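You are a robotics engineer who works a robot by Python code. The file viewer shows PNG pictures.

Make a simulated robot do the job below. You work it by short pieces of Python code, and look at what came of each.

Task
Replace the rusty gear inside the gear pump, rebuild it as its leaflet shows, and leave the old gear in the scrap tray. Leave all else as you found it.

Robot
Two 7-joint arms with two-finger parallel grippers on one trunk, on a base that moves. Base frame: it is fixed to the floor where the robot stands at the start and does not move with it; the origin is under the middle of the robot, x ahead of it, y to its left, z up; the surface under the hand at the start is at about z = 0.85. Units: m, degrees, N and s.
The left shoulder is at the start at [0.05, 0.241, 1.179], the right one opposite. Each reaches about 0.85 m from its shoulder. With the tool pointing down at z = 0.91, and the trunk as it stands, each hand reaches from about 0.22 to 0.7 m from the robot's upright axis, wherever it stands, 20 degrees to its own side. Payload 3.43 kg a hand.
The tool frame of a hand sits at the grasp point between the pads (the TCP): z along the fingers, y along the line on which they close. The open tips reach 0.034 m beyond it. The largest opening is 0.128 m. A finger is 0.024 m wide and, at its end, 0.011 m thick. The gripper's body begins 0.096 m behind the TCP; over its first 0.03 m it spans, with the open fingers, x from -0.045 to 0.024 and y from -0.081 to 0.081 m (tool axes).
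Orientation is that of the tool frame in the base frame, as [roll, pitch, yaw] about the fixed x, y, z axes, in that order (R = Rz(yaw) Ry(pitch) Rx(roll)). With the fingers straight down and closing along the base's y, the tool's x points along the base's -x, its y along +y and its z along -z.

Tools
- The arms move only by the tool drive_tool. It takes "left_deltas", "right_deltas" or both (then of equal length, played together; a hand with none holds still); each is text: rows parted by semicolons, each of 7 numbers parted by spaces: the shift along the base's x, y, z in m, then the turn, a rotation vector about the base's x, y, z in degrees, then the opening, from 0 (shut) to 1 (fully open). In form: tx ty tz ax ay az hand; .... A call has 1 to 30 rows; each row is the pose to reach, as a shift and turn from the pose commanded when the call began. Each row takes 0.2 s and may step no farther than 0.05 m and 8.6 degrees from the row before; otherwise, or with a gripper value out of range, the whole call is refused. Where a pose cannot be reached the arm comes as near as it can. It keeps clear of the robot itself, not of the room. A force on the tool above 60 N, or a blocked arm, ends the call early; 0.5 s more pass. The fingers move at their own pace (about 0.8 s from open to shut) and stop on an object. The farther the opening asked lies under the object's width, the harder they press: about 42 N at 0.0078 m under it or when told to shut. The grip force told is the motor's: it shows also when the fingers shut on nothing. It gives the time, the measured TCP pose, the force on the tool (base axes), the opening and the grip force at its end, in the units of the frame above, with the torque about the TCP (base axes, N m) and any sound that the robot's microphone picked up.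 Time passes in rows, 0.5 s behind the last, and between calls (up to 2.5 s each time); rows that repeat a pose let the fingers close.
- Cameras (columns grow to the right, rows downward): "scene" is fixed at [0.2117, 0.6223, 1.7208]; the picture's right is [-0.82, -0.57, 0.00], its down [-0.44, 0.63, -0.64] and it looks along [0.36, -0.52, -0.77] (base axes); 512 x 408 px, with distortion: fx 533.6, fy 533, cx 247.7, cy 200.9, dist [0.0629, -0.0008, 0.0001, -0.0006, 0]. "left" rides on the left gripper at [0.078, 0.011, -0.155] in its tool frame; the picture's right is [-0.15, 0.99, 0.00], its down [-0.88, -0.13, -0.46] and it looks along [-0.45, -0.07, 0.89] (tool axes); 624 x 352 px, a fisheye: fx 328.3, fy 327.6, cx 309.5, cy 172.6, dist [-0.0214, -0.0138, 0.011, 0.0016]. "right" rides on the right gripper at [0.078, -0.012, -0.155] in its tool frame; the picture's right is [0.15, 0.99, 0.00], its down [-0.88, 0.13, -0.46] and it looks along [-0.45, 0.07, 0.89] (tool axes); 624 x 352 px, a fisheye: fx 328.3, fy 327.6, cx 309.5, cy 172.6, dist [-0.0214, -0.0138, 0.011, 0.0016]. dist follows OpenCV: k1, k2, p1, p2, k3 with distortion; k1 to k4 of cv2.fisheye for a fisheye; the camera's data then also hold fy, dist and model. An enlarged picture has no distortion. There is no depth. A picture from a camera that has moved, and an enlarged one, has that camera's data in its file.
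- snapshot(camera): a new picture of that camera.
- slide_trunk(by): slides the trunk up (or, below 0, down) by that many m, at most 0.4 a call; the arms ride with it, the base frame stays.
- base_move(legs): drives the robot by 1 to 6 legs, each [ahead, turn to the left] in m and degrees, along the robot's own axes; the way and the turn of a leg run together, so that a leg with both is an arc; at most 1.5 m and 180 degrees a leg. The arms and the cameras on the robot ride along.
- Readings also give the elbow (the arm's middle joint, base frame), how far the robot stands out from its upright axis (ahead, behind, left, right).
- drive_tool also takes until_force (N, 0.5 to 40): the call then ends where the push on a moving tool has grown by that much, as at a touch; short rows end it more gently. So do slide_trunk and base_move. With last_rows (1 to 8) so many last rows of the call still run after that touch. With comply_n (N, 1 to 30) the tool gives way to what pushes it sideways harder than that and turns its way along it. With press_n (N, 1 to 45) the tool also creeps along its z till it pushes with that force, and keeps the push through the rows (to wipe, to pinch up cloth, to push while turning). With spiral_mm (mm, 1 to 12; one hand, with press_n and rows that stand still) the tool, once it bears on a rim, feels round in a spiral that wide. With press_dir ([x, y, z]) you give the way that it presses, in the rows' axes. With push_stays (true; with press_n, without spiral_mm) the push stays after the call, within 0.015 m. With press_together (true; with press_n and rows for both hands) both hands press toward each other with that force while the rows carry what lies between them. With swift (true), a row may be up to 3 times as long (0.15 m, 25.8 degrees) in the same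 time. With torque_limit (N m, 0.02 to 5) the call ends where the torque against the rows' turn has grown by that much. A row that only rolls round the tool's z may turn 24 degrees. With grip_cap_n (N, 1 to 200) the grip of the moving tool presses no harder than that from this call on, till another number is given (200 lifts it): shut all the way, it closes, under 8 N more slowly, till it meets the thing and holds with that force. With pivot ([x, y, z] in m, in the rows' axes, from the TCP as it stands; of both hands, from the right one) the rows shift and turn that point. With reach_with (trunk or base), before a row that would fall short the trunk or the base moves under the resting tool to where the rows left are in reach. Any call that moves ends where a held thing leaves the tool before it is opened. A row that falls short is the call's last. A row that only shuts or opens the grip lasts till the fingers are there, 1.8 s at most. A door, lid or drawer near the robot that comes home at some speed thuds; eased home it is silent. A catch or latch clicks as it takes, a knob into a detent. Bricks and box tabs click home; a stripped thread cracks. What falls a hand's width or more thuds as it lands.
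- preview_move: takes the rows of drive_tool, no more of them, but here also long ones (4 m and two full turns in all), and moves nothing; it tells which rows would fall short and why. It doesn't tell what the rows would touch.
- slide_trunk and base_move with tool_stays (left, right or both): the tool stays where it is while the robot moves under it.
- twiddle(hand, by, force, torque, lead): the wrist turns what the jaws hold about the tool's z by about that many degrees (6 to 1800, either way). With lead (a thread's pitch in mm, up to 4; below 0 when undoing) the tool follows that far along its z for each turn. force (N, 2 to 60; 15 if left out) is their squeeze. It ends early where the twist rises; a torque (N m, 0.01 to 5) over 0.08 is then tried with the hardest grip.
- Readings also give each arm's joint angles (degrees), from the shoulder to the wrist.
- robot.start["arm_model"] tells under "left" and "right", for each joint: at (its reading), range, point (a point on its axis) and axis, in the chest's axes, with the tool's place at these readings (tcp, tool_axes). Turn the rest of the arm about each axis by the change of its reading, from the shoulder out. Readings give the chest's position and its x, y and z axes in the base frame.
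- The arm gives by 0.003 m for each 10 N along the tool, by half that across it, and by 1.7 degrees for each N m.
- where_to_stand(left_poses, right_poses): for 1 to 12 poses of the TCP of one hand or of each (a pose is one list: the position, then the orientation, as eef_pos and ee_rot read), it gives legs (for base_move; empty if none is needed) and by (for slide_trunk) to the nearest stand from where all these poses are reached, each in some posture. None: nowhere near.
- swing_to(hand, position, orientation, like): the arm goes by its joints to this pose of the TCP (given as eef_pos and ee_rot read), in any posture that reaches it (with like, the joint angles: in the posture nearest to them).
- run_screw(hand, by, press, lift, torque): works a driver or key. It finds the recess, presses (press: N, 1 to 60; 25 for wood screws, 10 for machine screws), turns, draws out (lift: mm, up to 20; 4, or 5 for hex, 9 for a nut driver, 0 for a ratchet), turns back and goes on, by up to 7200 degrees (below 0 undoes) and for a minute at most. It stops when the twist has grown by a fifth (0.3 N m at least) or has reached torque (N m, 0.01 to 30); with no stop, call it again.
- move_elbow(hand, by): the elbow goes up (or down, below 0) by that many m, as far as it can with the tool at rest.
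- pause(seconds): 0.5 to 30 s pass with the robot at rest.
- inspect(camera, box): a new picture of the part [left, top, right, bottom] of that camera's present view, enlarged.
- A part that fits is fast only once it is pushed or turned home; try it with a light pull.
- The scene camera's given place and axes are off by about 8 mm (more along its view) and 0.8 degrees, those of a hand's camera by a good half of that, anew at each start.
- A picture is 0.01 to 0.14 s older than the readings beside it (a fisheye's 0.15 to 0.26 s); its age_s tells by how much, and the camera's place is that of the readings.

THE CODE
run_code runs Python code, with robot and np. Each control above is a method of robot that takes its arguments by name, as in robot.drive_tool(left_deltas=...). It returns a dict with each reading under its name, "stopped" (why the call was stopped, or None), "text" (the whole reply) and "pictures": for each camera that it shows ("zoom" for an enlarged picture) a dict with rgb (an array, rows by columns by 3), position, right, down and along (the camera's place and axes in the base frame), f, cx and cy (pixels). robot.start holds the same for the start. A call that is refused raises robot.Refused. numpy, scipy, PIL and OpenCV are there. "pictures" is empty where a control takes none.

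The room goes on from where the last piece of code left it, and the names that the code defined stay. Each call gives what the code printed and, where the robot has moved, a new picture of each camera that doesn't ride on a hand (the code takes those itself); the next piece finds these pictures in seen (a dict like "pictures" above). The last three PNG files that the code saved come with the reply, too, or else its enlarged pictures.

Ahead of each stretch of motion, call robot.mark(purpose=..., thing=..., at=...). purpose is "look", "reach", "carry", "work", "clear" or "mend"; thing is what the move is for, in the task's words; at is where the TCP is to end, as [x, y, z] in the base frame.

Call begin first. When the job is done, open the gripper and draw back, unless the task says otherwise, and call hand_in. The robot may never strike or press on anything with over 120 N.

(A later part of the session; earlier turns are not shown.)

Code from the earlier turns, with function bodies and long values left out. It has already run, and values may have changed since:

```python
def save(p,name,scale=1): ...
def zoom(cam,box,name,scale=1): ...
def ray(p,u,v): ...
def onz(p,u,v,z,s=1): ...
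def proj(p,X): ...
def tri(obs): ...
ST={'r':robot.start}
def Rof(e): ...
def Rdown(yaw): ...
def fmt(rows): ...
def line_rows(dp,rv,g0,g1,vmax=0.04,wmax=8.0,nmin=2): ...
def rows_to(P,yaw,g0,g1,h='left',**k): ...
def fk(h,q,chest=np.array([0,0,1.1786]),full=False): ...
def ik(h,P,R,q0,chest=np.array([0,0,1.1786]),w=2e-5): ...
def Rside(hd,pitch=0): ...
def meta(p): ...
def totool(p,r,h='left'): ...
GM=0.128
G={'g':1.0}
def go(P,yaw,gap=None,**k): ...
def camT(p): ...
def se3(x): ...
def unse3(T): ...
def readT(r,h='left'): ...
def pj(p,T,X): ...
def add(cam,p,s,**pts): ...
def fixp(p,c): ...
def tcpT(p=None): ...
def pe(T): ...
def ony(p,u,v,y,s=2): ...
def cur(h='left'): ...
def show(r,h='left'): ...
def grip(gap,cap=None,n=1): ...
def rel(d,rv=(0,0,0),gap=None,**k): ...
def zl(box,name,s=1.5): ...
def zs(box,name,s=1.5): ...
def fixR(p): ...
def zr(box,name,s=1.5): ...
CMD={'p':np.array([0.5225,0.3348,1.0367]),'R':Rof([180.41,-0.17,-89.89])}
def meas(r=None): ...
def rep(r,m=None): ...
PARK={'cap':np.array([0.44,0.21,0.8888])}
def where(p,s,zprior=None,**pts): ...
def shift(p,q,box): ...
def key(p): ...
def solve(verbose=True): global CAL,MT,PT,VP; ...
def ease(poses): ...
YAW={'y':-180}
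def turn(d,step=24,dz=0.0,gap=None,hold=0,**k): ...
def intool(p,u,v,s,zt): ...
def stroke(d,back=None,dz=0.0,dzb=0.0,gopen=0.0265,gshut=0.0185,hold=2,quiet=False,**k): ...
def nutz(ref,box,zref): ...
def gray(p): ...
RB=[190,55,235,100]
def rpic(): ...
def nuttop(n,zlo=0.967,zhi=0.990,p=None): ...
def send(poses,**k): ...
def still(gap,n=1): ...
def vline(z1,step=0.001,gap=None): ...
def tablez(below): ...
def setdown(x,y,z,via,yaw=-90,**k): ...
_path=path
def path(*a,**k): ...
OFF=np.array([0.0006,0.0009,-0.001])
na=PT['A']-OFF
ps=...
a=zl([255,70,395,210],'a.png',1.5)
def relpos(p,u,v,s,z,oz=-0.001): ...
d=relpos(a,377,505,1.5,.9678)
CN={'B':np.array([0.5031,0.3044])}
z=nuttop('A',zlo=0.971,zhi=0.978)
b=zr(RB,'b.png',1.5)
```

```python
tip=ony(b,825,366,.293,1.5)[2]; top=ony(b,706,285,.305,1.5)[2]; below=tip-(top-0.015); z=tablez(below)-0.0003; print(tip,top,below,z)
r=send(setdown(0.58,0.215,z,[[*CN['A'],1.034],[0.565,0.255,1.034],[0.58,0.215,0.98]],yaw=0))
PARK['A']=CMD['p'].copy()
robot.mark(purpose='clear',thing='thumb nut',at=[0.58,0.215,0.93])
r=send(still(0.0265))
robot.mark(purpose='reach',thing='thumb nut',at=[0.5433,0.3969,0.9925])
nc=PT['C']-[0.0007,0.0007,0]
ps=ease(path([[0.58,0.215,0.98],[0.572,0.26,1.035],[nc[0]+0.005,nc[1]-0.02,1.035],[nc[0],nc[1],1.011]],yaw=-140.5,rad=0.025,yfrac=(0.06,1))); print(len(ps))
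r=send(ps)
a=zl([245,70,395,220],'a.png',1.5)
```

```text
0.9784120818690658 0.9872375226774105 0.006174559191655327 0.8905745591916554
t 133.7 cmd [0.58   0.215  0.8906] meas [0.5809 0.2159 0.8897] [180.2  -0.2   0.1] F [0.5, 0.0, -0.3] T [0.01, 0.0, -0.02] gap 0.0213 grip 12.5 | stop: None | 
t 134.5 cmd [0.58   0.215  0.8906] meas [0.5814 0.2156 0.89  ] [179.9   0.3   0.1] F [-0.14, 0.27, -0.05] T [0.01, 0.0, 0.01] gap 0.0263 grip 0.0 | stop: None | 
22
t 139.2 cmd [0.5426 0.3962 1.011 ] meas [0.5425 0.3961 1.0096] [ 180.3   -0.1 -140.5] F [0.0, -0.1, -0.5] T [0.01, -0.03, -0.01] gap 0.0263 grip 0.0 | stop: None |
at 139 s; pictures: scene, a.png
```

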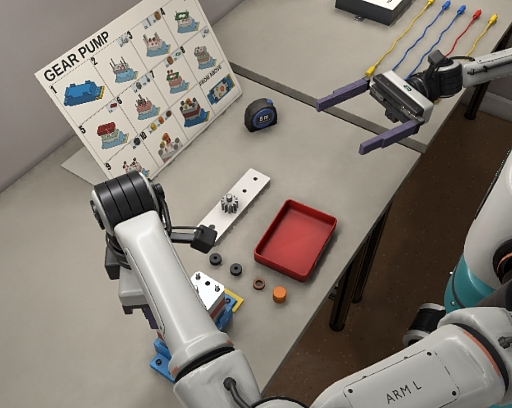

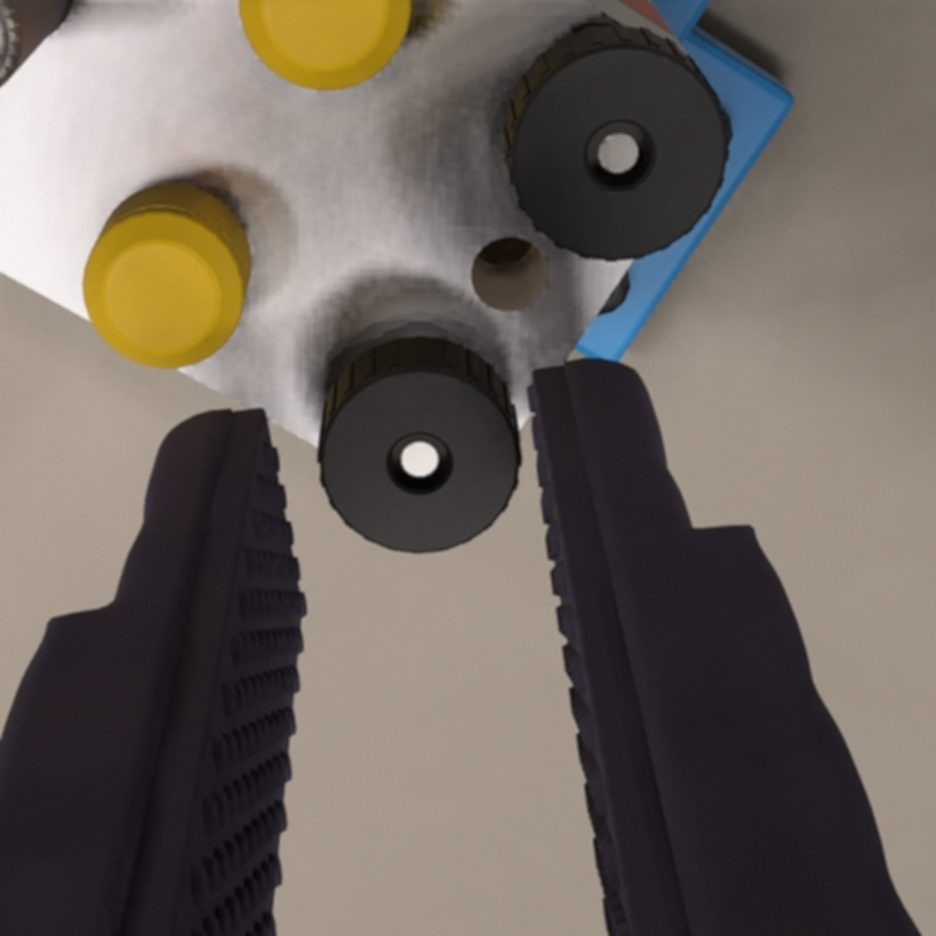

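```python
d=relpos(a,420,459,1.5,.9678); print('C rel',d,'D rel',relpos(a,618,153,1.5,.9678),'y2',relpos(a,162,295,1.5,.9709))
CN['C']=(CMD['p']+d)[:2]
assert np.linalg.norm(d)<0.002
r=send(path([[*CN['C'],0.9934]],vend=0.005,acc=0.004))
robot.mark(purpose='work',thing='thumb nut',at=[0.5433,0.3969,0.9965])
r=send(still(0.0,1))
r=turn(92,dz=0.00026,hold=1)
a=zl([245,70,395,220],'a.png',1.2)
```

```text
C rel [-0.0007  0.0004  0.    ] D rel [-0.0398  0.0003  0.    ] y2 [-0.0036 -0.0327 -0.    ]
t 140.1 cmd [0.5418 0.3966 0.9934] meas [0.5428 0.3973 0.992 ] [ 180.2   -0.1 -140.4] F [-0.7, 0.1, -0.2] T [0.03, -0.01, 0.0] gap 0.0263 grip 0.0 | stop: None | 
t 140.9 cmd [0.5418 0.3966 0.9934] meas [0.5427 0.3973 0.992 ] [ 180.2   -0.1 -140.4] F [-0.15, 0.01, -0.04] T [-0.01, -0.01, -0.03] gap 0.0207 grip 41.8 | stop: None | 
t 142.2 cmd [0.5418 0.3966 0.9937] meas [0.5429 0.3982 0.992 ] [180.3  -0.1 -48.4] F [0.7, -1.9, -0.2] T [0.03, -0.01, -0.01] gap 0.0207 grip 42.0 | stop: None |
at 142 s; pictures: scene, a.png
```

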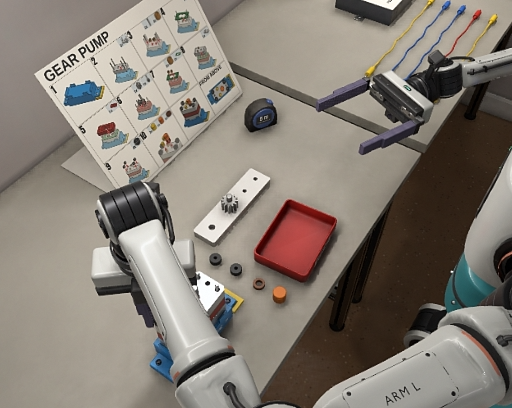

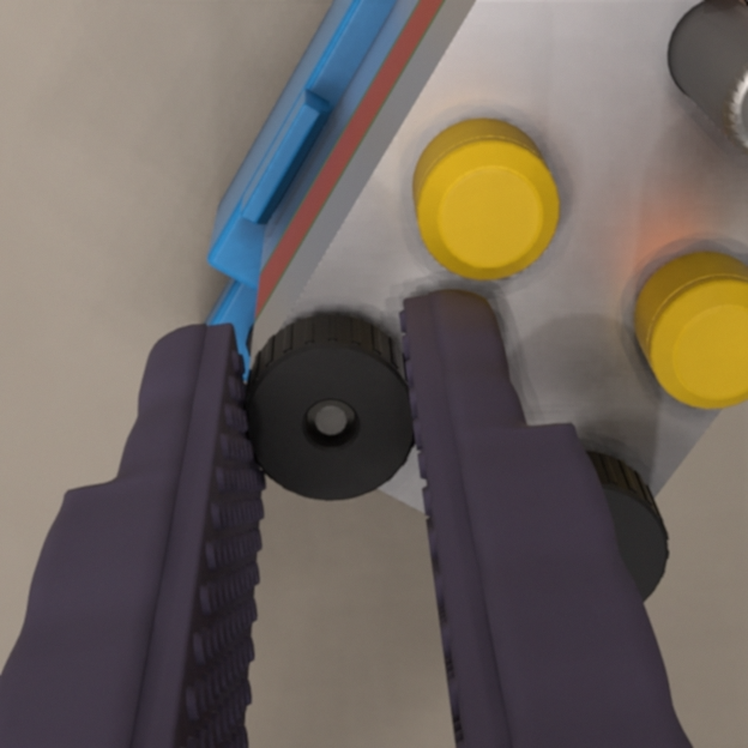

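```python
def strokes(n,d,dz,last_dz=0.0,gopen=0.0265,gshut=0.0185,hold=0,**k):
    rows=[];z=0;m=int(np.ceil(abs(d)/23.9))
    for j in range(n):
        rows.append([0,0,z,0,0,0,gopen/GM]); rows+=[[0,0,z,0,0,-d*i/m,gopen/GM] for i in range(1,m+1)]
        rows.append([0,0,z,0,0,-d,gshut/GM]); e=dz+(last_dz if j==n-1 else 0)
        rows+=[[0,0,z+e*i/m,0,0,-d+d*i/m,gshut/GM] for i in range(1,m+1)]; z+=e
    rows+=[rows[-1]]*hold
    r=robot.drive_tool(left_deltas=fmt(rows),**k); ST['r']=r; G['g']=gshut/GM
    if r['stopped'] is None: CMD['p']=CMD['p']+[0,0,z]
    if r['stopped'] is None and 'heard' not in r['text']: print('t',r['clock'],'z',round(CMD['p'][2],4),'F',r.get('left_mean force',r['left_wrist_force']),'Tz',r['left_wrist_torque'][2],'grip',r['left_grip_force'])
    else: rep(r)
    return r
for i in range(4):
    r=strokes(3,92,0.000256)
    assert r['stopped'] is None
r=strokes(2,92,0.000256,hold=2)
b=zr(RB,'b.png',1.5); a=zl([265,115,365,215],'a.png',1.2)
```

```text
t 152.1 z 0.9944 F [-0.6, -1.0, -0.6] Tz -0.04 grip 11.6
t 161.8 z 0.9952 F [0.3, 0.1, 0.0] Tz -0.02 grip 6.9
t 171.3 z 0.996 F [0.2, 0.2, 0.4] Tz 0.01 grip 8.4
t 181.0 z 0.9967 F [0.2, -0.6, -0.9] Tz -0.02 grip 8.6
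t 187.5 z 0.9972 F [0.26, 0.18, 0.34] Tz 0.02 grip 7.8
at 188 s; pictures: scene, b.png, a.png
```

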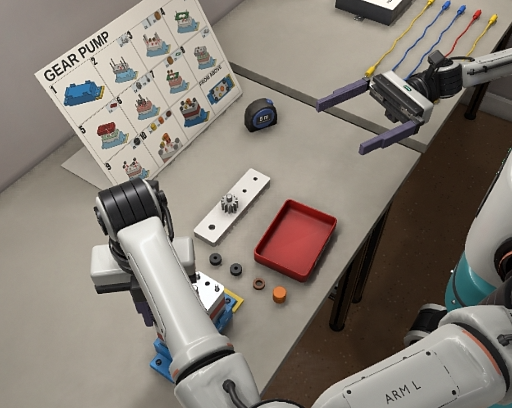

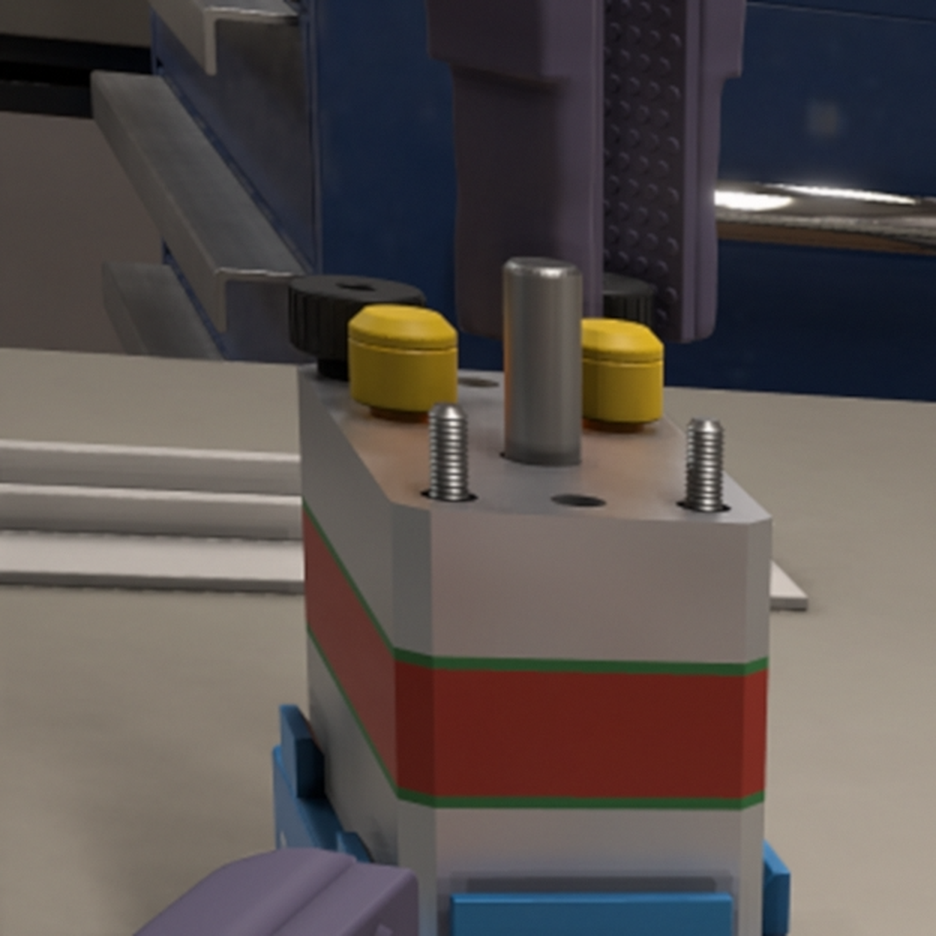

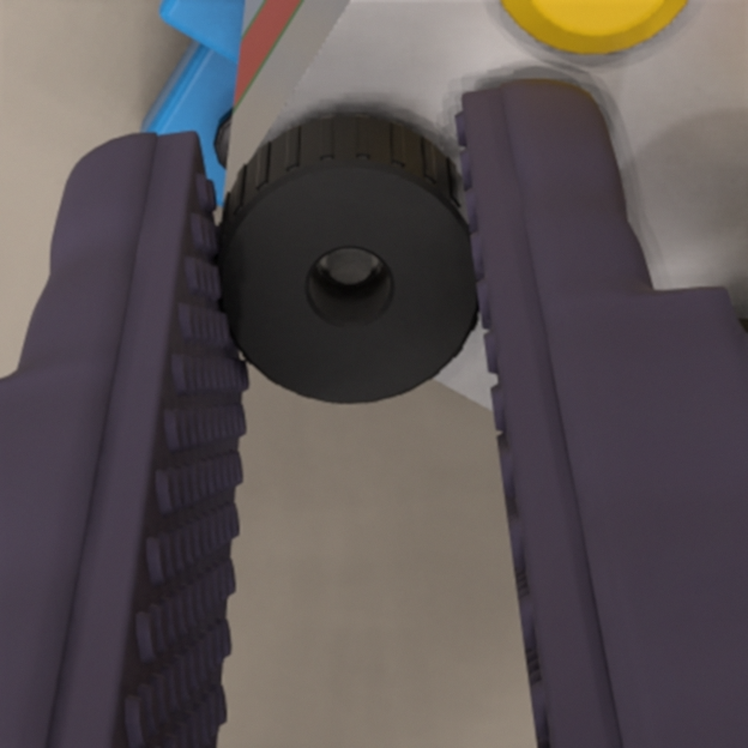

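```python
p0=CMD['p'].copy()
robot.mark(purpose='carry',thing='thumb nut',at=[0.555,0.485,0.889])
r=send(still(0.017)+ease([(P,y,0.017) for P,y,g in path([CMD['p']+[0,0,0.016]],vend=0.001,acc=0.0012,vmax=0.004)]),until_force=3.5)
b=zr(RB,'b.png',1.5)
```

```text
t 189.3 cmd None meas [0.5423 0.3974 0.9966] [180.2   0.1 -48.5] F [-0.1, -0.6, 0.2] T [0.0, 0.01, -0.01] gap 0.0202 grip 15.5 | stop: stopped in row 4 (left hand): the force on the tool changed by as much as was asked; the commanded pose now lies on the row's line, as far along as the tool got | stopped in row 4 (left hand): the force on the tool changed by as much as was asked; the commanded pose now lies on the row's line, as far along as the tool got
at 189 s; pictures: scene, b.png
```

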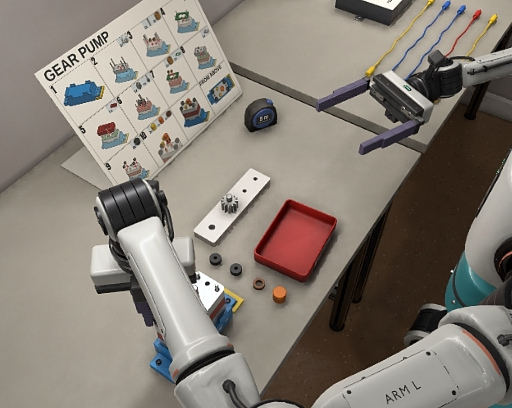

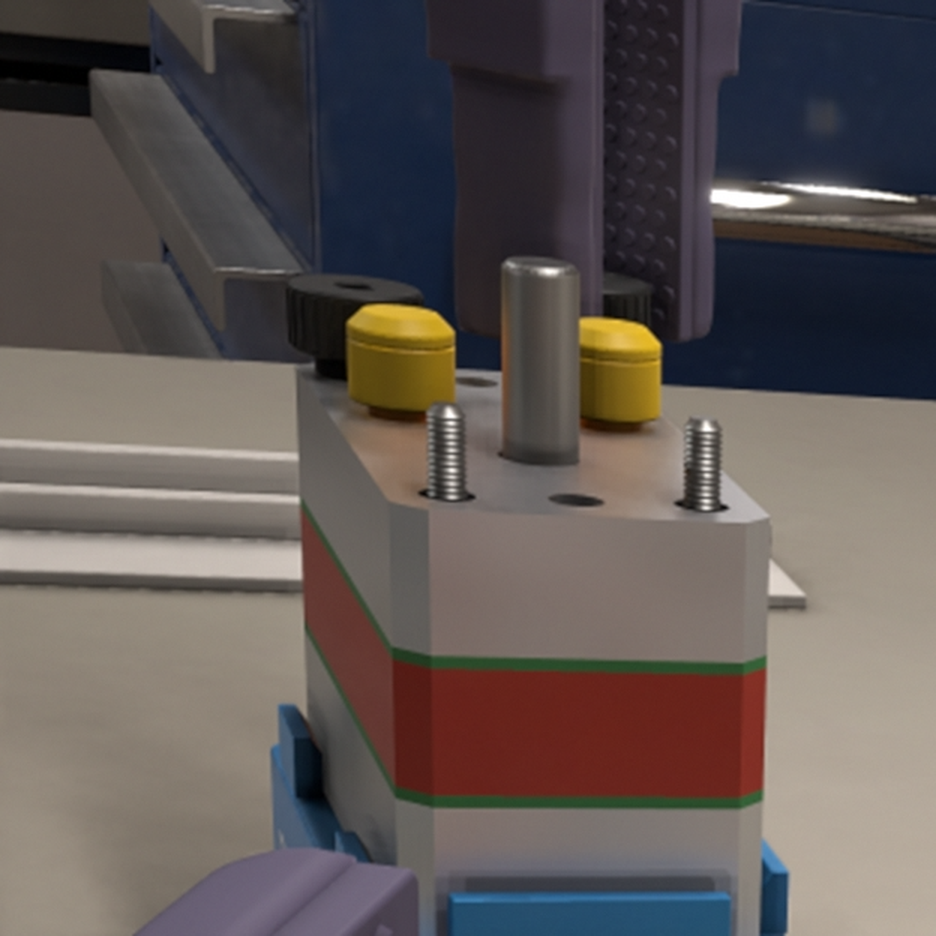

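```python
CMD['p']=p0+[0,0,0.0003]
robot.mark(purpose='work',thing='thumb nut',at=[0.5433,0.3969,0.998])
r=strokes(2,92,0.000256,last_dz=0.001,gshut=0.0175,hold=3)
b=zr(RB,'b.png',1.5)
```

```text
t 195.6 z 0.9991 F [0.32, -0.16, 0.0] Tz 0.0 grip 11.8
at 196 s; pictures: scene, b.png
```

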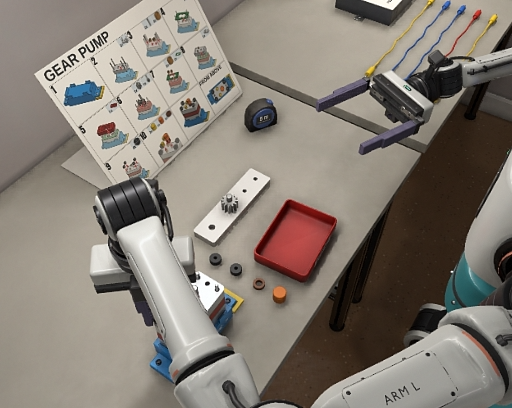

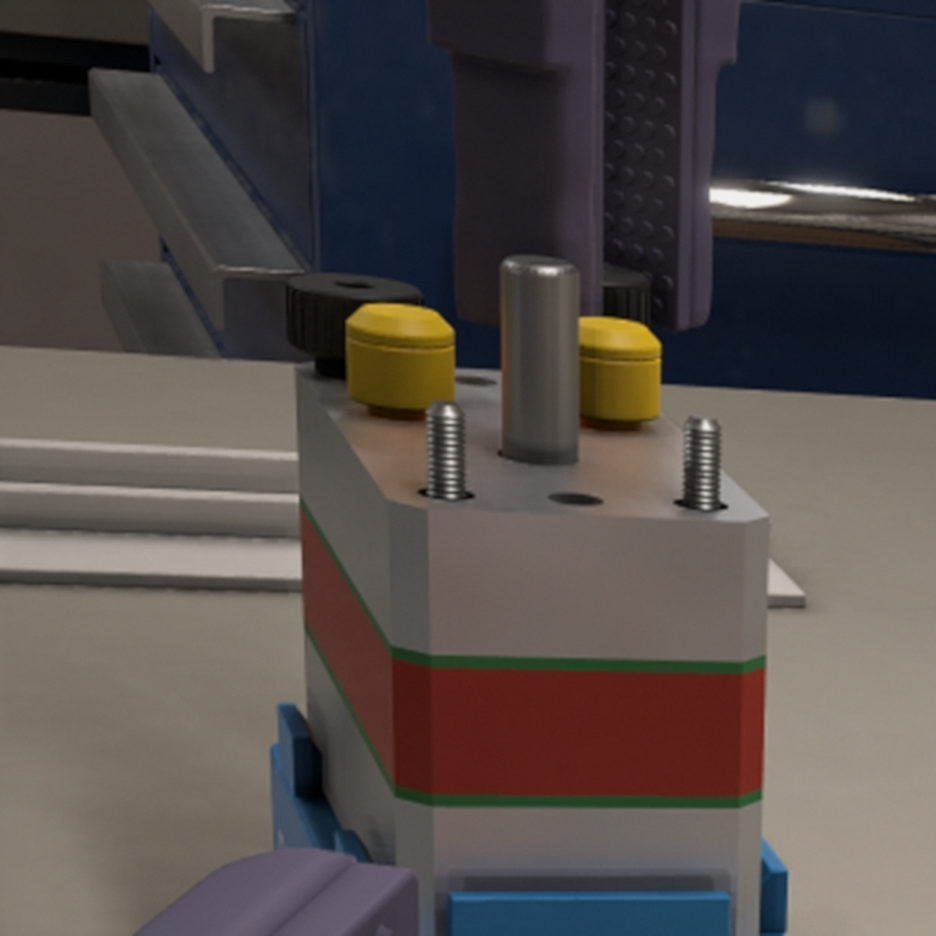

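```python
robot.mark(purpose='carry',thing='thumb nut',at=[0.555,0.485,0.889])
r=send(ease(path([CMD['p']+[0,0,0.018]],vend=0.0015,acc=0.0015,vmax=0.0045)),until_force=4)
b=zr(RB,'b.png',1.5)
```

```text
t 197.3 cmd [0.5418 0.3966 1.0171] meas [0.5419 0.3984 1.0155] [180.1   0.2 -48.4] F [0.5, -0.1, 0.2] T [-0.01, 0.03, -0.01] gap 0.0199 grip 11.8 | stop: None |
at 197 s; pictures: scene, b.png
```

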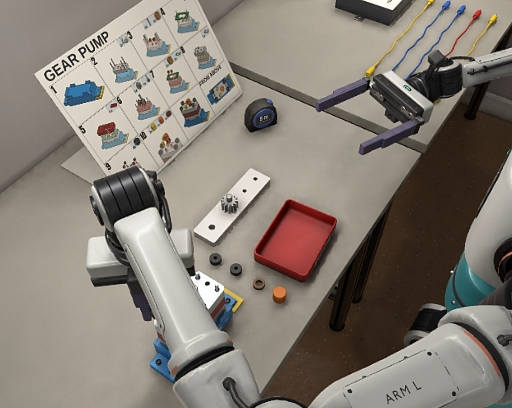

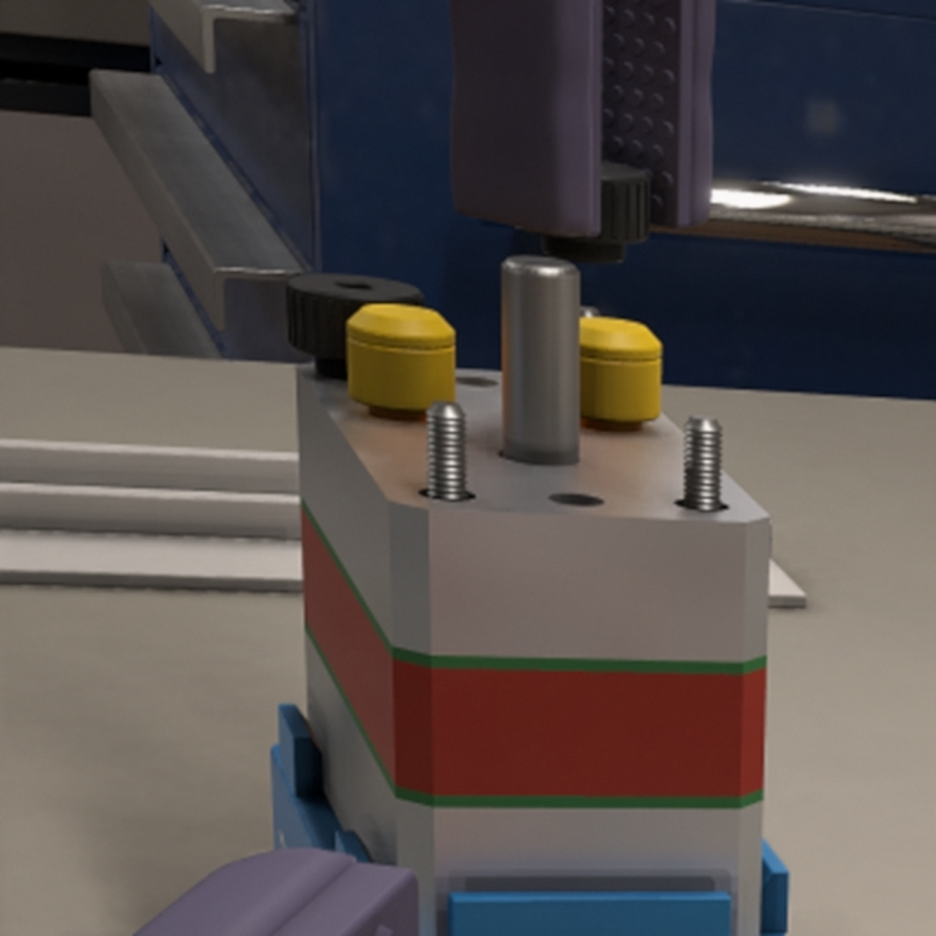

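```python
bot=ony(b,590,263,.390,1.5)[2]; z=CMD['p'][2]-(bot-0.850)-0.0005; print(bot,z)
r=send(setdown(0.555,0.49,z,[[0.545,0.43,1.022],[0.555,0.49,0.98]],yaw=-90))
PARK['C']=CMD['p'].copy()
a=zl([265,115,365,215],'c.png',1.0)
robot.mark(purpose='clear',thing='thumb nut',at=[0.555,0.49,0.93])
r=send(still(0.0265))
robot.mark(purpose='reach',thing='thumb nut',at=[0.5043,0.3969,0.9925])
nd=CN['C']+[-0.0391,0]
ps=ease(path([[0.555,0.49,0.98],[0.53,0.445,1.022],[nd[0],nd[1],1.022],[nd[0],nd[1],1.011]],yaw=-131.7,rad=0.025,yfrac=(0.1,1))); print(len(ps))
r=send(ps)
a=zl([245,70,395,220],'a.png',1.5)
```

```text
0.9757799541560759 0.8907760458439239
t 199.5 cmd [0.555  0.49   0.8908] meas [0.555  0.4909 0.8898] [180.   -0.1 -90. ] F [-0.2, -0.5, 0.0] T [-0.01, 0.0, -0.01] gap 0.0199 grip 12.3 | stop: None | 
t 200.3 cmd [0.555  0.49   0.8908] meas [0.555  0.4909 0.8898] [180.   -0.1 -90. ] F [-0.01, 0.02, 0.0] T [-0.01, -0.02, 0.01] gap 0.0269 grip 0.1 | stop: None | 
10
t 202.6 cmd [0.5027 0.3966 1.011 ] meas [0.5036 0.3977 1.0112] [ 180.3    0.  -131.8] F [0.7, 0.3, 0.8] T [-0.01, 0.03, 0.05] gap 0.0269 grip 0.0 | stop: None |
at 203 s; pictures: scene, c.png, a.png
```

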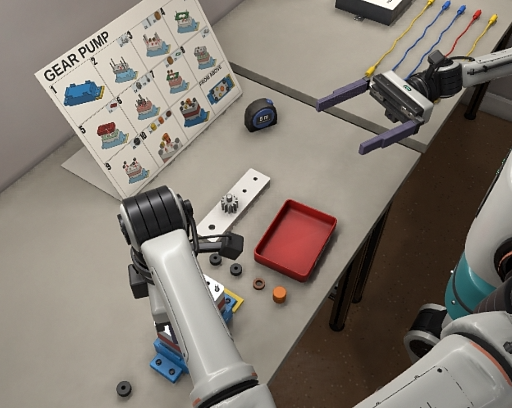

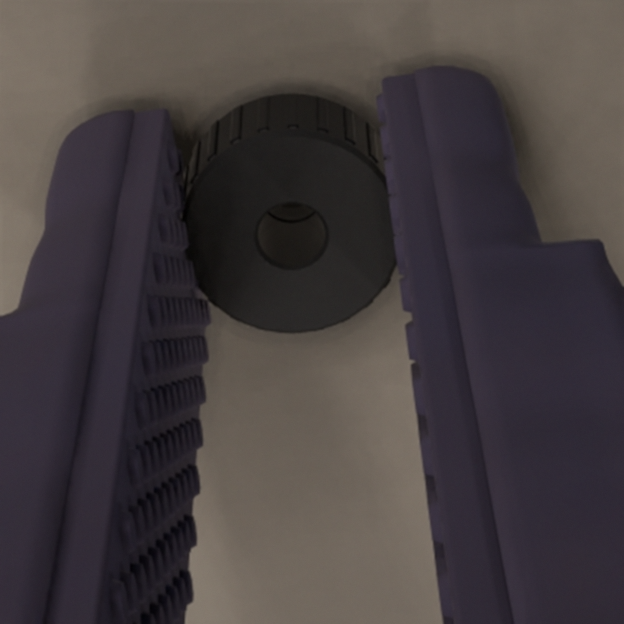

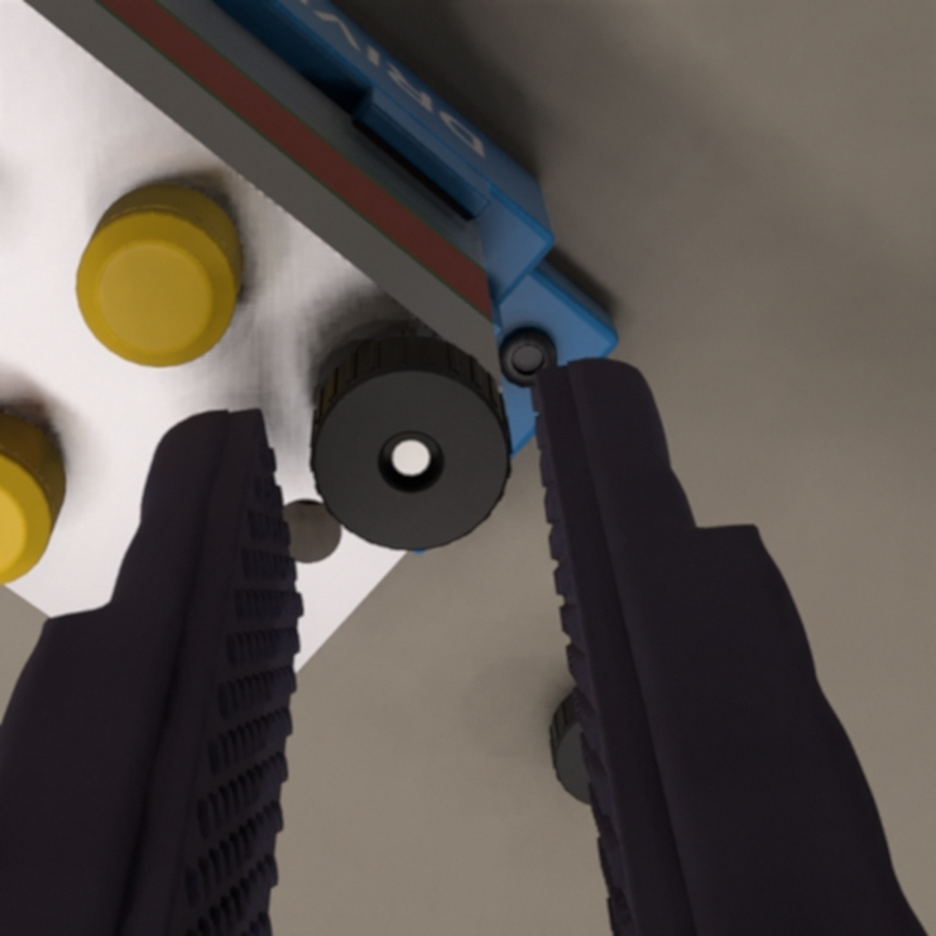

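```python
d=relpos(a,411,457,1.5,.9678); print('D rel',d,'y1',relpos(a,156,292,1.5,.9709))
CN['D']=(CMD['p']+d)[:2]
assert np.linalg.norm(d)<0.002
r=send(path([[*CN['D'],0.9934]],vend=0.005,acc=0.004))
robot.mark(purpose='work',thing='thumb nut',at=[0.5043,0.3969,0.998])
r=send(still(0.0,1))
r=turn(92,dz=0.00026,hold=0)
for i in range(5):
    r=strokes(3,92,0.000256,gshut=0.0175)
    assert r['stopped'] is None
r=strokes(1,92,0.000256,last_dz=0.001,gshut=0.0175,hold=3)
b=zr(RB,'b.png',1.5)
```

```text
D rel [-0.0003 -0.0006 -0.    ] y1 [ 0.0015 -0.0336 -0.    ]
t 203.4 cmd [0.5024 0.396  0.9934] meas [0.503  0.3963 0.9922] [ 180.3   -0.1 -131.8] F [0.0, -0.3, -0.3] T [0.0, 0.02, 0.01] gap 0.0269 grip 0.1 | stop: None | 
t 204.2 cmd [0.5024 0.396  0.9934] meas [0.5032 0.3961 0.9922] [ 180.3    0.  -131.8] F [0.29, -0.14, -0.09] T [-0.02, 0.02, 0.04] gap 0.0208 grip 41.7 | stop: None | 
t 205.5 cmd [0.5024 0.396  0.9937] meas [0.503  0.3966 0.9932] [180.1  -0.2 -39.5] F [3.5, -1.1, 0.8] T [0.0, -0.01, -0.03] gap 0.0208 grip 41.7 | stop: None | 
t 214.8 z 0.9944 F [1.9, -1.3, 0.1] Tz 0.0 grip 16.3
t 224.5 z 0.9952 F [1.6, -1.1, -0.2] Tz -0.01 grip 16.1
t 234.3 z 0.996 F [0.0, 1.1, -0.2] Tz 0.0 grip 12.1
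t 243.8 z 0.9967 F [-0.1, 0.5, 0.7] Tz -0.03 grip 12.1
t 253.4 z 0.9975 F [-0.5, 0.0, -0.4] Tz 0.0 grip 11.8
t 257.2 z 0.9988 F [0.46, 0.2, -0.32] Tz 0.01 grip 11.9
at 257 s; pictures: scene, b.png
```

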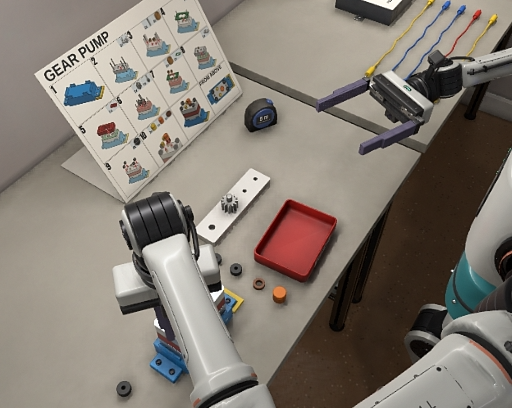

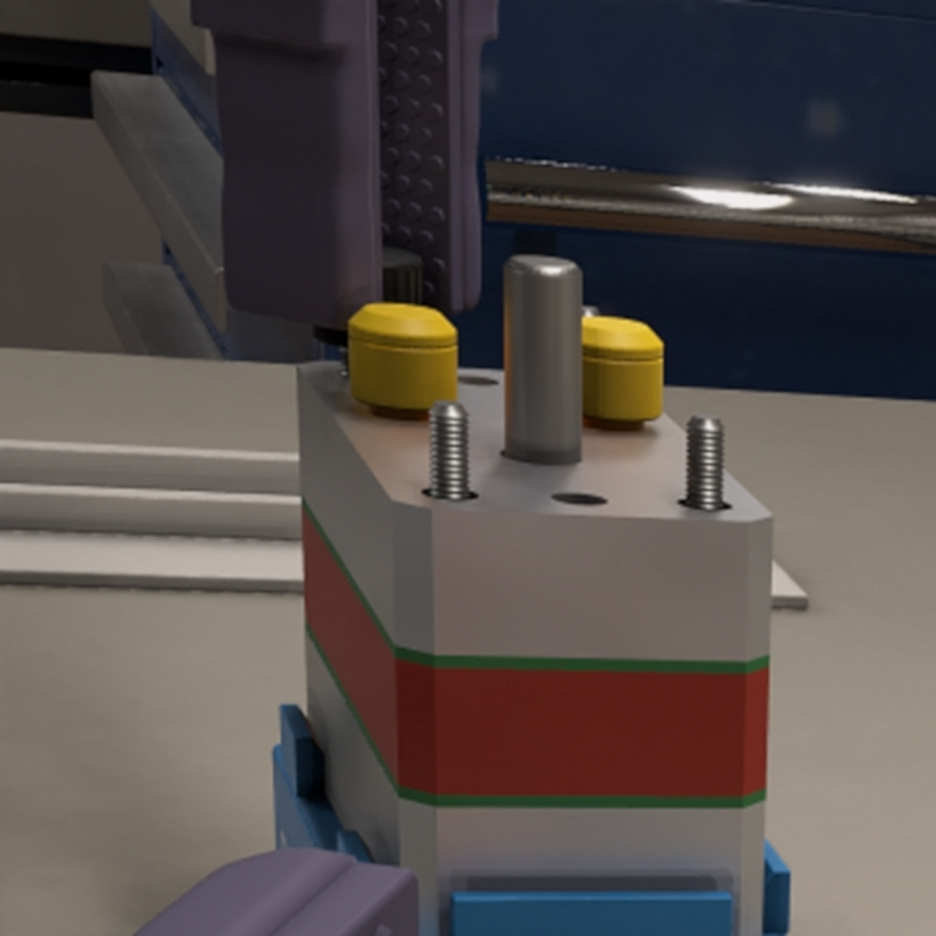

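```python
robot.mark(purpose='carry',thing='thumb nut',at=[0.505,0.49,0.889])
r=send(ease(path([CMD['p']+[0,0,0.018]],vend=0.0015,acc=0.0015,vmax=0.0045)),until_force=4)
b=zr(RB,'b.png',1.5)
```

```text
t 259.0 cmd [0.5024 0.396  1.0168] meas [0.503  0.3965 1.0162] [180.    0.1 -39.7] F [-0.2, -0.1, -0.1] T [0.02, -0.03, -0.01] gap 0.0199 grip 12.0 | stop: None |
at 259 s; pictures: scene, b.png
```

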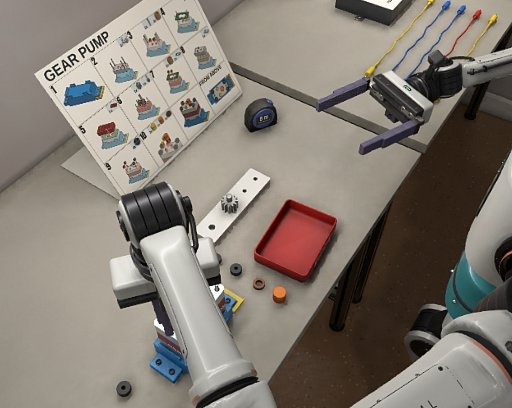

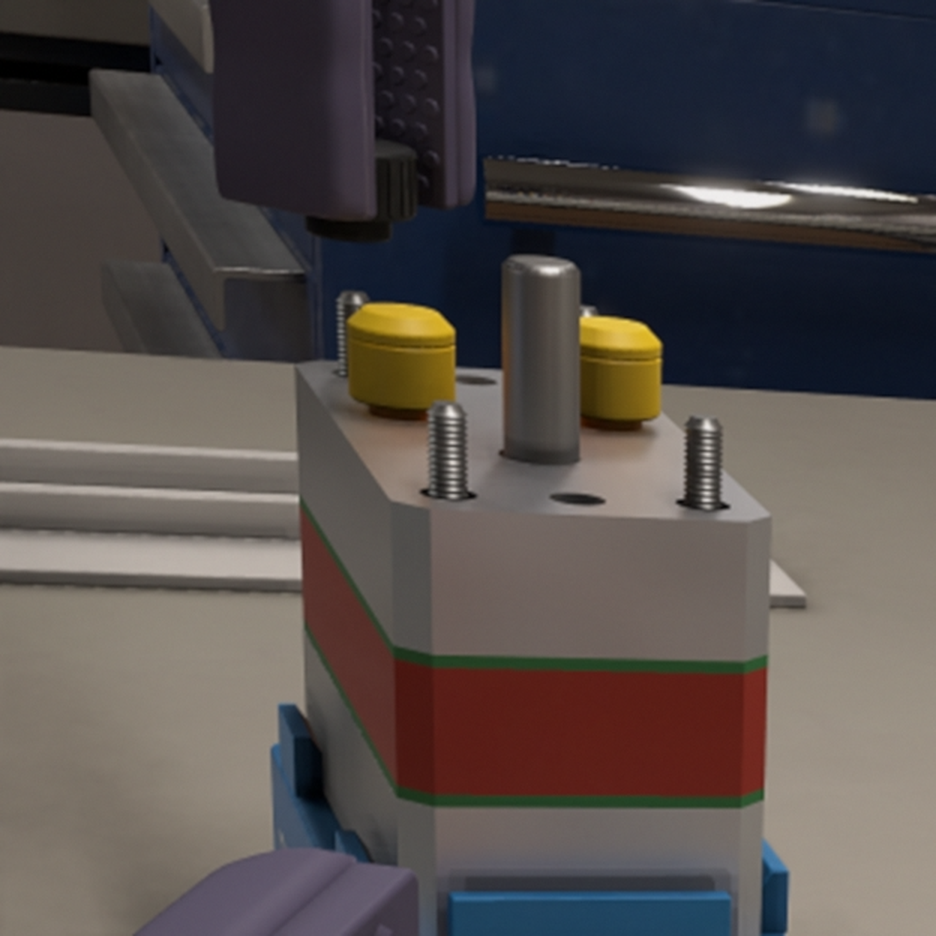

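```python
bot=ony(b,350,242,.390,1.5)[2]; z=CMD['p'][2]-(bot-0.850)-0.0006; print(bot,z)
r=send(setdown(0.505,0.49,z,[[0.503,0.43,1.022],[0.505,0.49,0.98]],yaw=-90))
PARK['D']=CMD['p'].copy()
robot.mark(purpose='clear',thing='thumb nut',at=[0.505,0.49,0.93])
r=send(still(0.0265))
robot.mark(purpose='reach',thing='pump cover',at=[0.5237,0.351,0.970])
ps=ease(path([[0.505,0.49,0.98],[0.515,0.445,1.03],[0.5227,0.3503,1.03],[0.5227,0.3503,1.005]],gap=0.074,gfrac=(0.18,0.6),rad=0.025)); print(len(ps))
r=send(ps)
a=zl([215,30,405,240],'a.png',2)
```

```text
0.9763638292945683 0.8897921707054316
t 261.5 cmd [0.505  0.49   0.8898] meas [0.5046 0.4902 0.8898] [179.7   0.1 -90. ] F [0.7, 0.2, -0.1] T [0.04, -0.02, 0.02] gap 0.0199 grip 12.0 | stop: None | 
t 262.3 cmd [0.505  0.49   0.8898] meas [0.5056 0.4904 0.8894] [179.7   0.1 -90. ] F [-0.23, 0.26, 0.05] T [0.0, 0.0, 0.02] gap 0.0265 grip 0.0 | stop: None | 
12
t 264.8 cmd [0.5227 0.3503 1.005 ] meas [0.523  0.3494 1.0036] [179.9   0.  -89.9] F [-0.2, 0.1, -0.4] T [-0.03, 0.04, 0.0] gap 0.0742 grip 0.1 | stop: None |
at 265 s; pictures: scene, a.png
```

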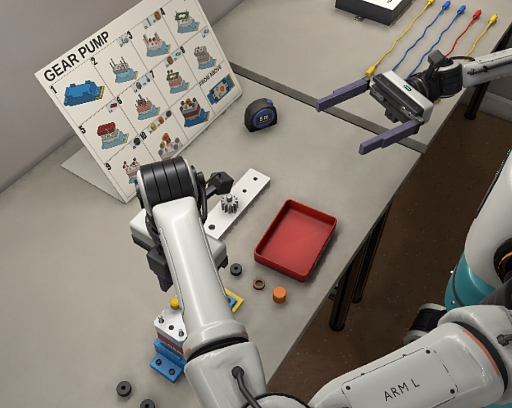

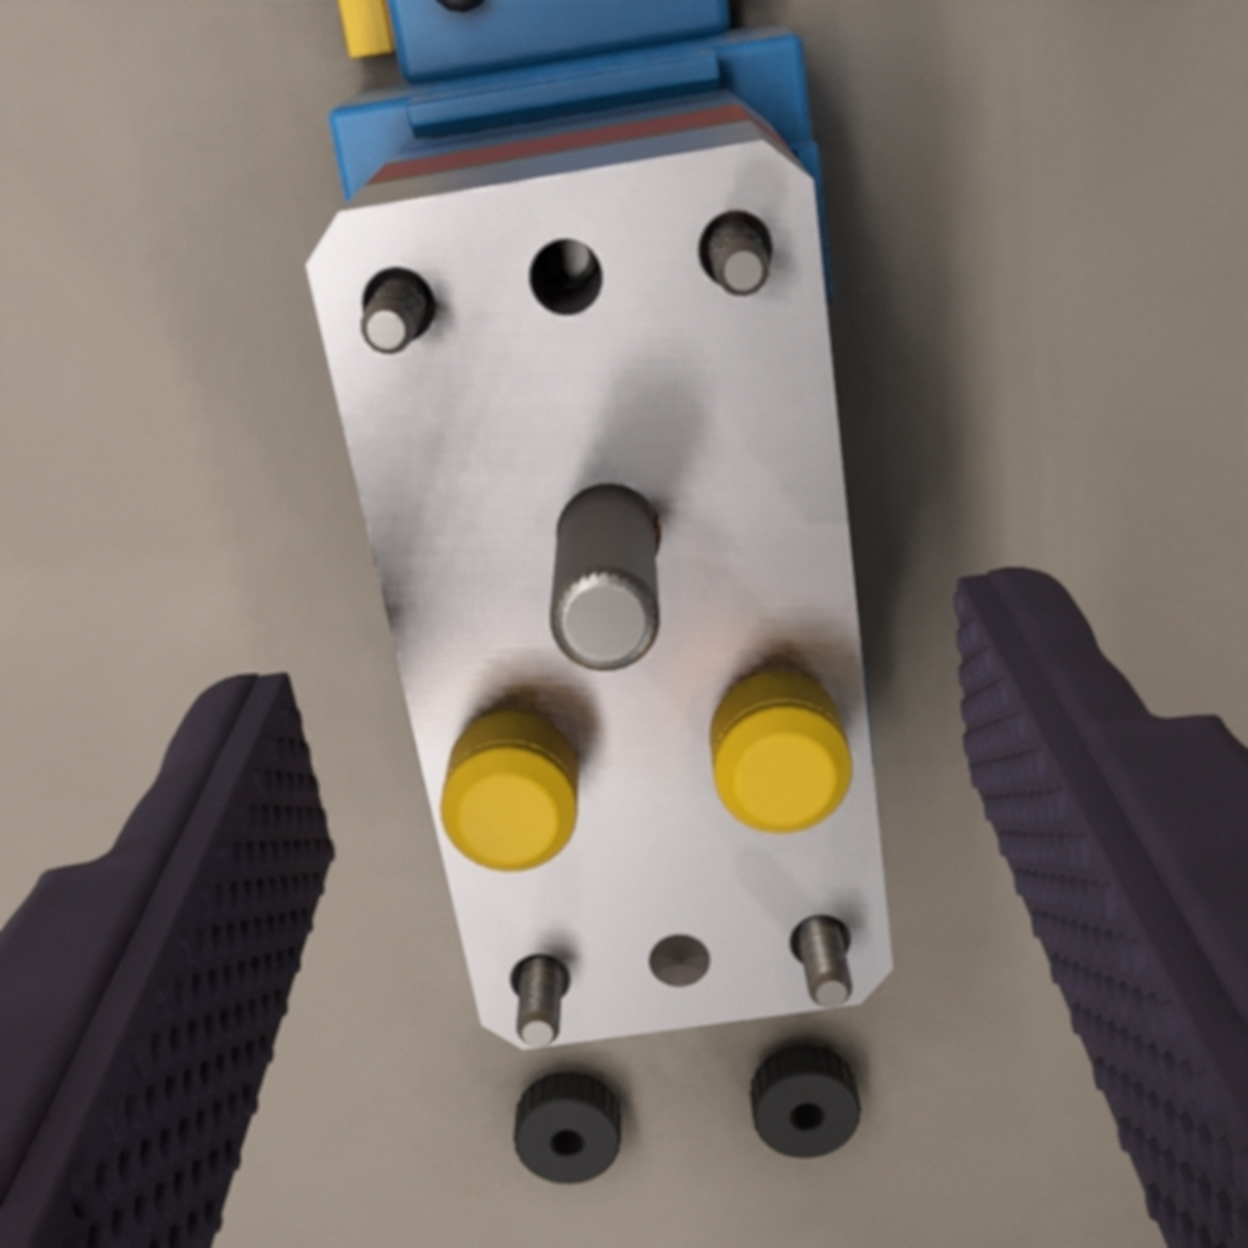

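```python
S={k:relpos(a,*uv,2,.9678) for k,uv in dict(A=(385,329),B=(742,270),C=(537,1031),D=(831,990)).items()}
for k in S: print(k,S[k])
c=np.mean(list(S.values()),0); ax=(S['C']+S['D']-S['A']-S['B'])/2; print('centre',c,'dir',np.degrees(np.arctan2(ax[1],ax[0])))
K=[relpos(a,*uv,2,.9539) for uv in [(339,211),(306,265),(762,139),(812,177),(481,1022),(522,1049),(861,1004),(893,968)]]
print(np.array(K)[:,:2],np.mean(K,0))
print('shaft',relpos(a,604,618,2,.984),'d1',relpos(a,566,276,2,.9539),'d2',relpos(a,680,959,2,.9539))
q,Tt=where(a,2,A=(385,329),B=(742,270),C=(537,1031),D=(831,990),d1=(566,276),d2=(680,959),sh=(604,618))
```

```text
A [ 0.0195 -0.0471 -0.    ]
B [-0.0182 -0.0475  0.    ]
C [ 0.0186  0.0416 -0.    ]
D [-0.0192  0.041   0.    ]
centre [ 0.0002 -0.003  -0.    ] dir 90.62866553599459
[[ 0.0241 -0.0578]
 [ 0.0289 -0.0528]
 [-0.0225 -0.0583]
 [-0.0275 -0.0536]
 [ 0.028   0.0479]
 [ 0.0232  0.053 ]
 [-0.0237  0.0527]
 [-0.0284  0.0476]] [ 0.0003 -0.0027 -0.    ]
shaft [ 0.0006 -0.0179 -0.    ] d1 [ 0.0006 -0.0474 -0.    ] d2 [-0.0003  0.042   0.    ]
tcp [0.5232, 0.3514, 1.0097] [180.0, 0.2, -90.31] pad end [0.5232 0.3515 0.9817] res [ 0.2 -1.5  1.1 -0.8 -1.3  0.6 -0.9  1.4  0.7 -0.6 -1.1  0.1  0.8  1.7] off [0.0005 0.0012 0.0047]
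at 265 s; pictures: none, as the robot has not moved
```

```python
print(meta(a))
a2=zl([215,30,405,240],'a.png',2); print(meta(a2)); print(shift(a,a2,(170,120,230,190)),shift(a,a2,(390,450,440,510)))
b=zr(RB,'b.png',1.0); print(ST['r']['text'][:300])
```

```text
{'position': array([0.5131, 0.2692, 1.1583]), 'right': array([-0.9894,  0.145 ,  0.0013]), 'down': array([0.1291, 0.8762, 0.4643]), 'along': array([ 0.0662,  0.4596, -0.8857]), 'f': 891.9, 'cx': 310.2, 'cy': 431.4, 'age_s': 0.237, 'rgb': (624, 624, 3)}
{'position': array([0.5131, 0.2692, 1.1583]), 'right': array([-0.9894,  0.145 ,  0.0013]), 'down': array([0.1291, 0.8762, 0.4643]), 'along': array([ 0.0662,  0.4596, -0.8857]), 'f': 891.9, 'cx': 310.2, 'cy': 431.4, 'age_s': 0.237, 'rgb': (624, 624, 3)}
[-0. -0.  1.] [0. 0. 1.]
clock: 264.8
left_eef_pos: [0.5228, 0.3491, 1.0047]
left_ee_rot: [179.9, 0.0, -89.9]
left_wrist_force: [-0.2, 0.1, -0.4]
left_wrist_torque: [-0.03, 0.04, 0.0]
left_finger_gap: 0.0742
left_grip_force: 0.1
left_joint angles: [99.8, 63.9, -90.9, 100.2, -84.4, 97.1, -53.4]
left_elbow: [0.2728, 0.512, 1.
at 265 s; pictures: a.png, b.png
```

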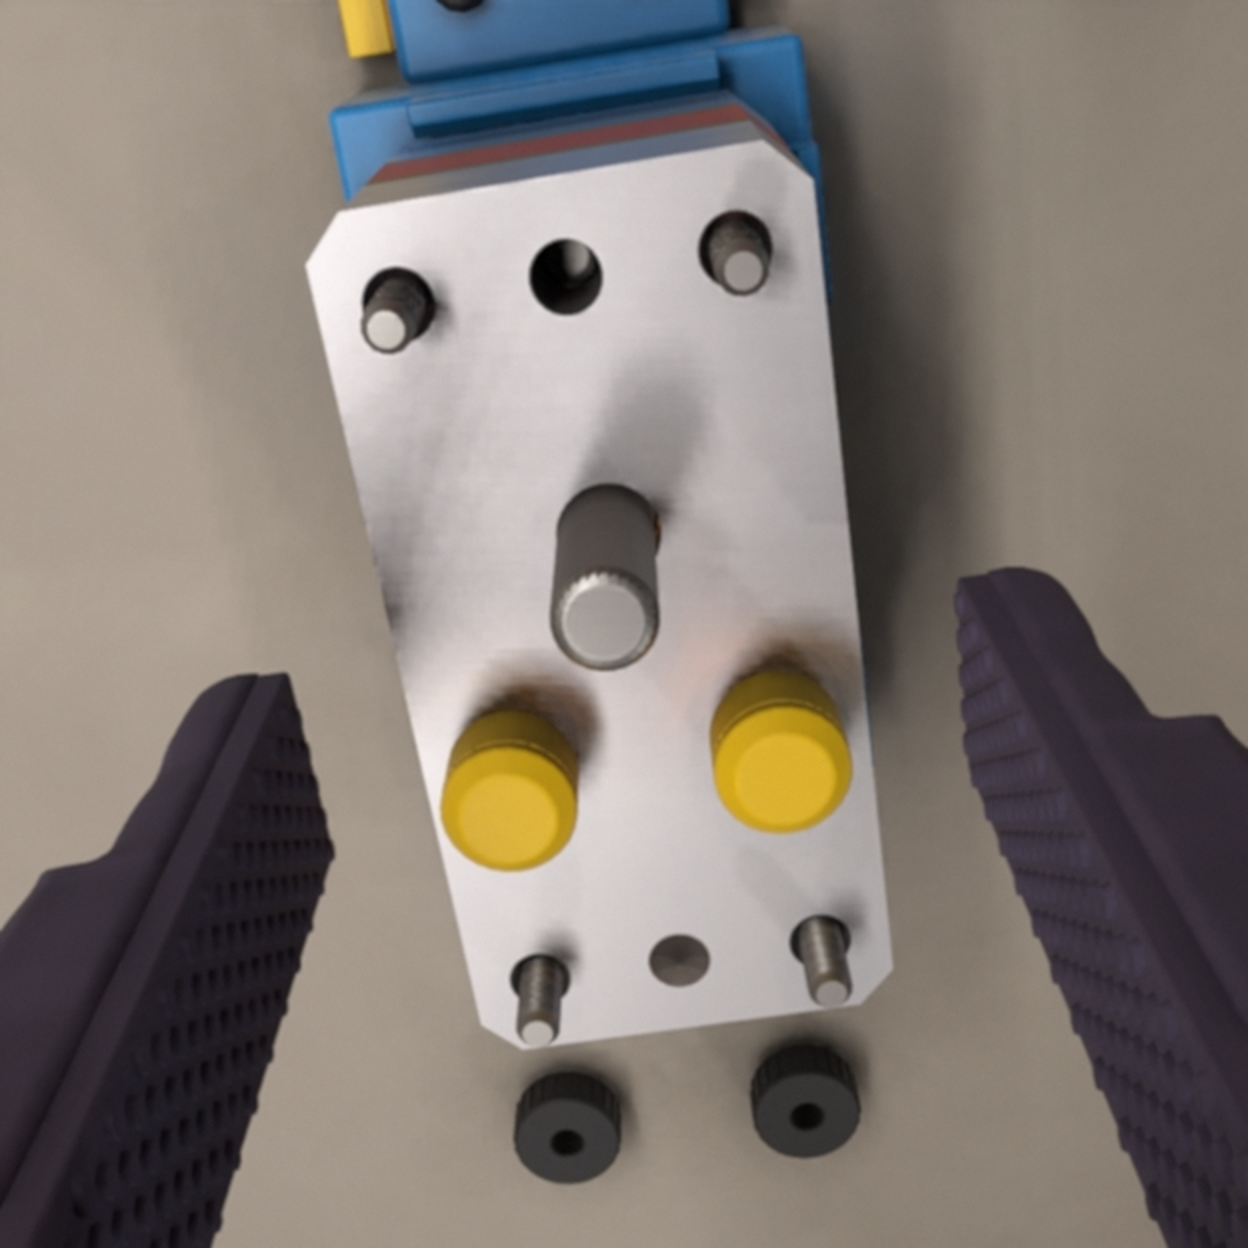

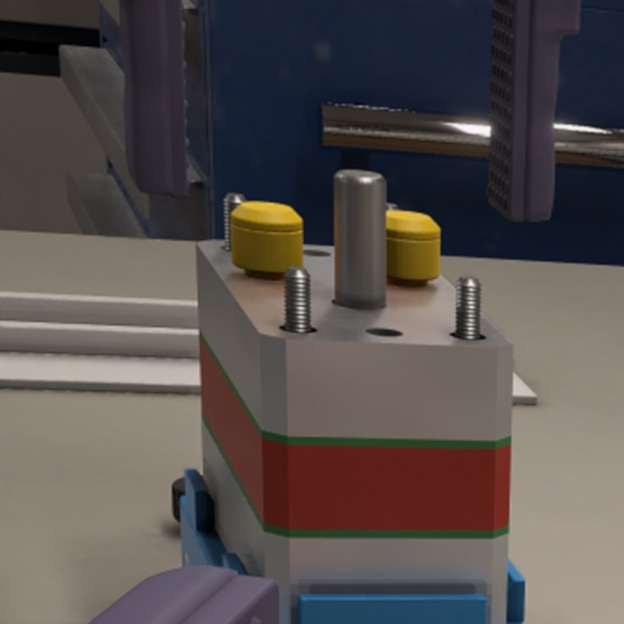

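```python
def settle():
    r=robot.pause(seconds=0.5); ST['r']=r; rep(r); return r
r=send(path([[0.5232,0.350,0.9705]],yaw=-89.5,vend=0.006,acc=0.006))
r=send(still(0.0,3))
aC0=zl([215,30,405,240],'a.png',1.5); b=zr(RB,'b.png',1.5)
```

```text
t 266.0 cmd [0.5232 0.35   0.9705] meas [0.5242 0.3504 0.9708] [179.9  -0.1 -89.5] F [0.9, -0.8, 0.0] T [-0.01, 0.01, 0.01] gap 0.0742 grip 0.0 | stop: None | 
t 267.4 cmd [0.5232 0.35   0.9705] meas [0.524  0.3505 0.9705] [180.   -0.1 -89.5] F [-0.06, -0.31, 0.16] T [0.01, 0.02, 0.01] gap 0.058 grip 41.7 | stop: None |
at 267 s; pictures: scene, a.png, b.png
```

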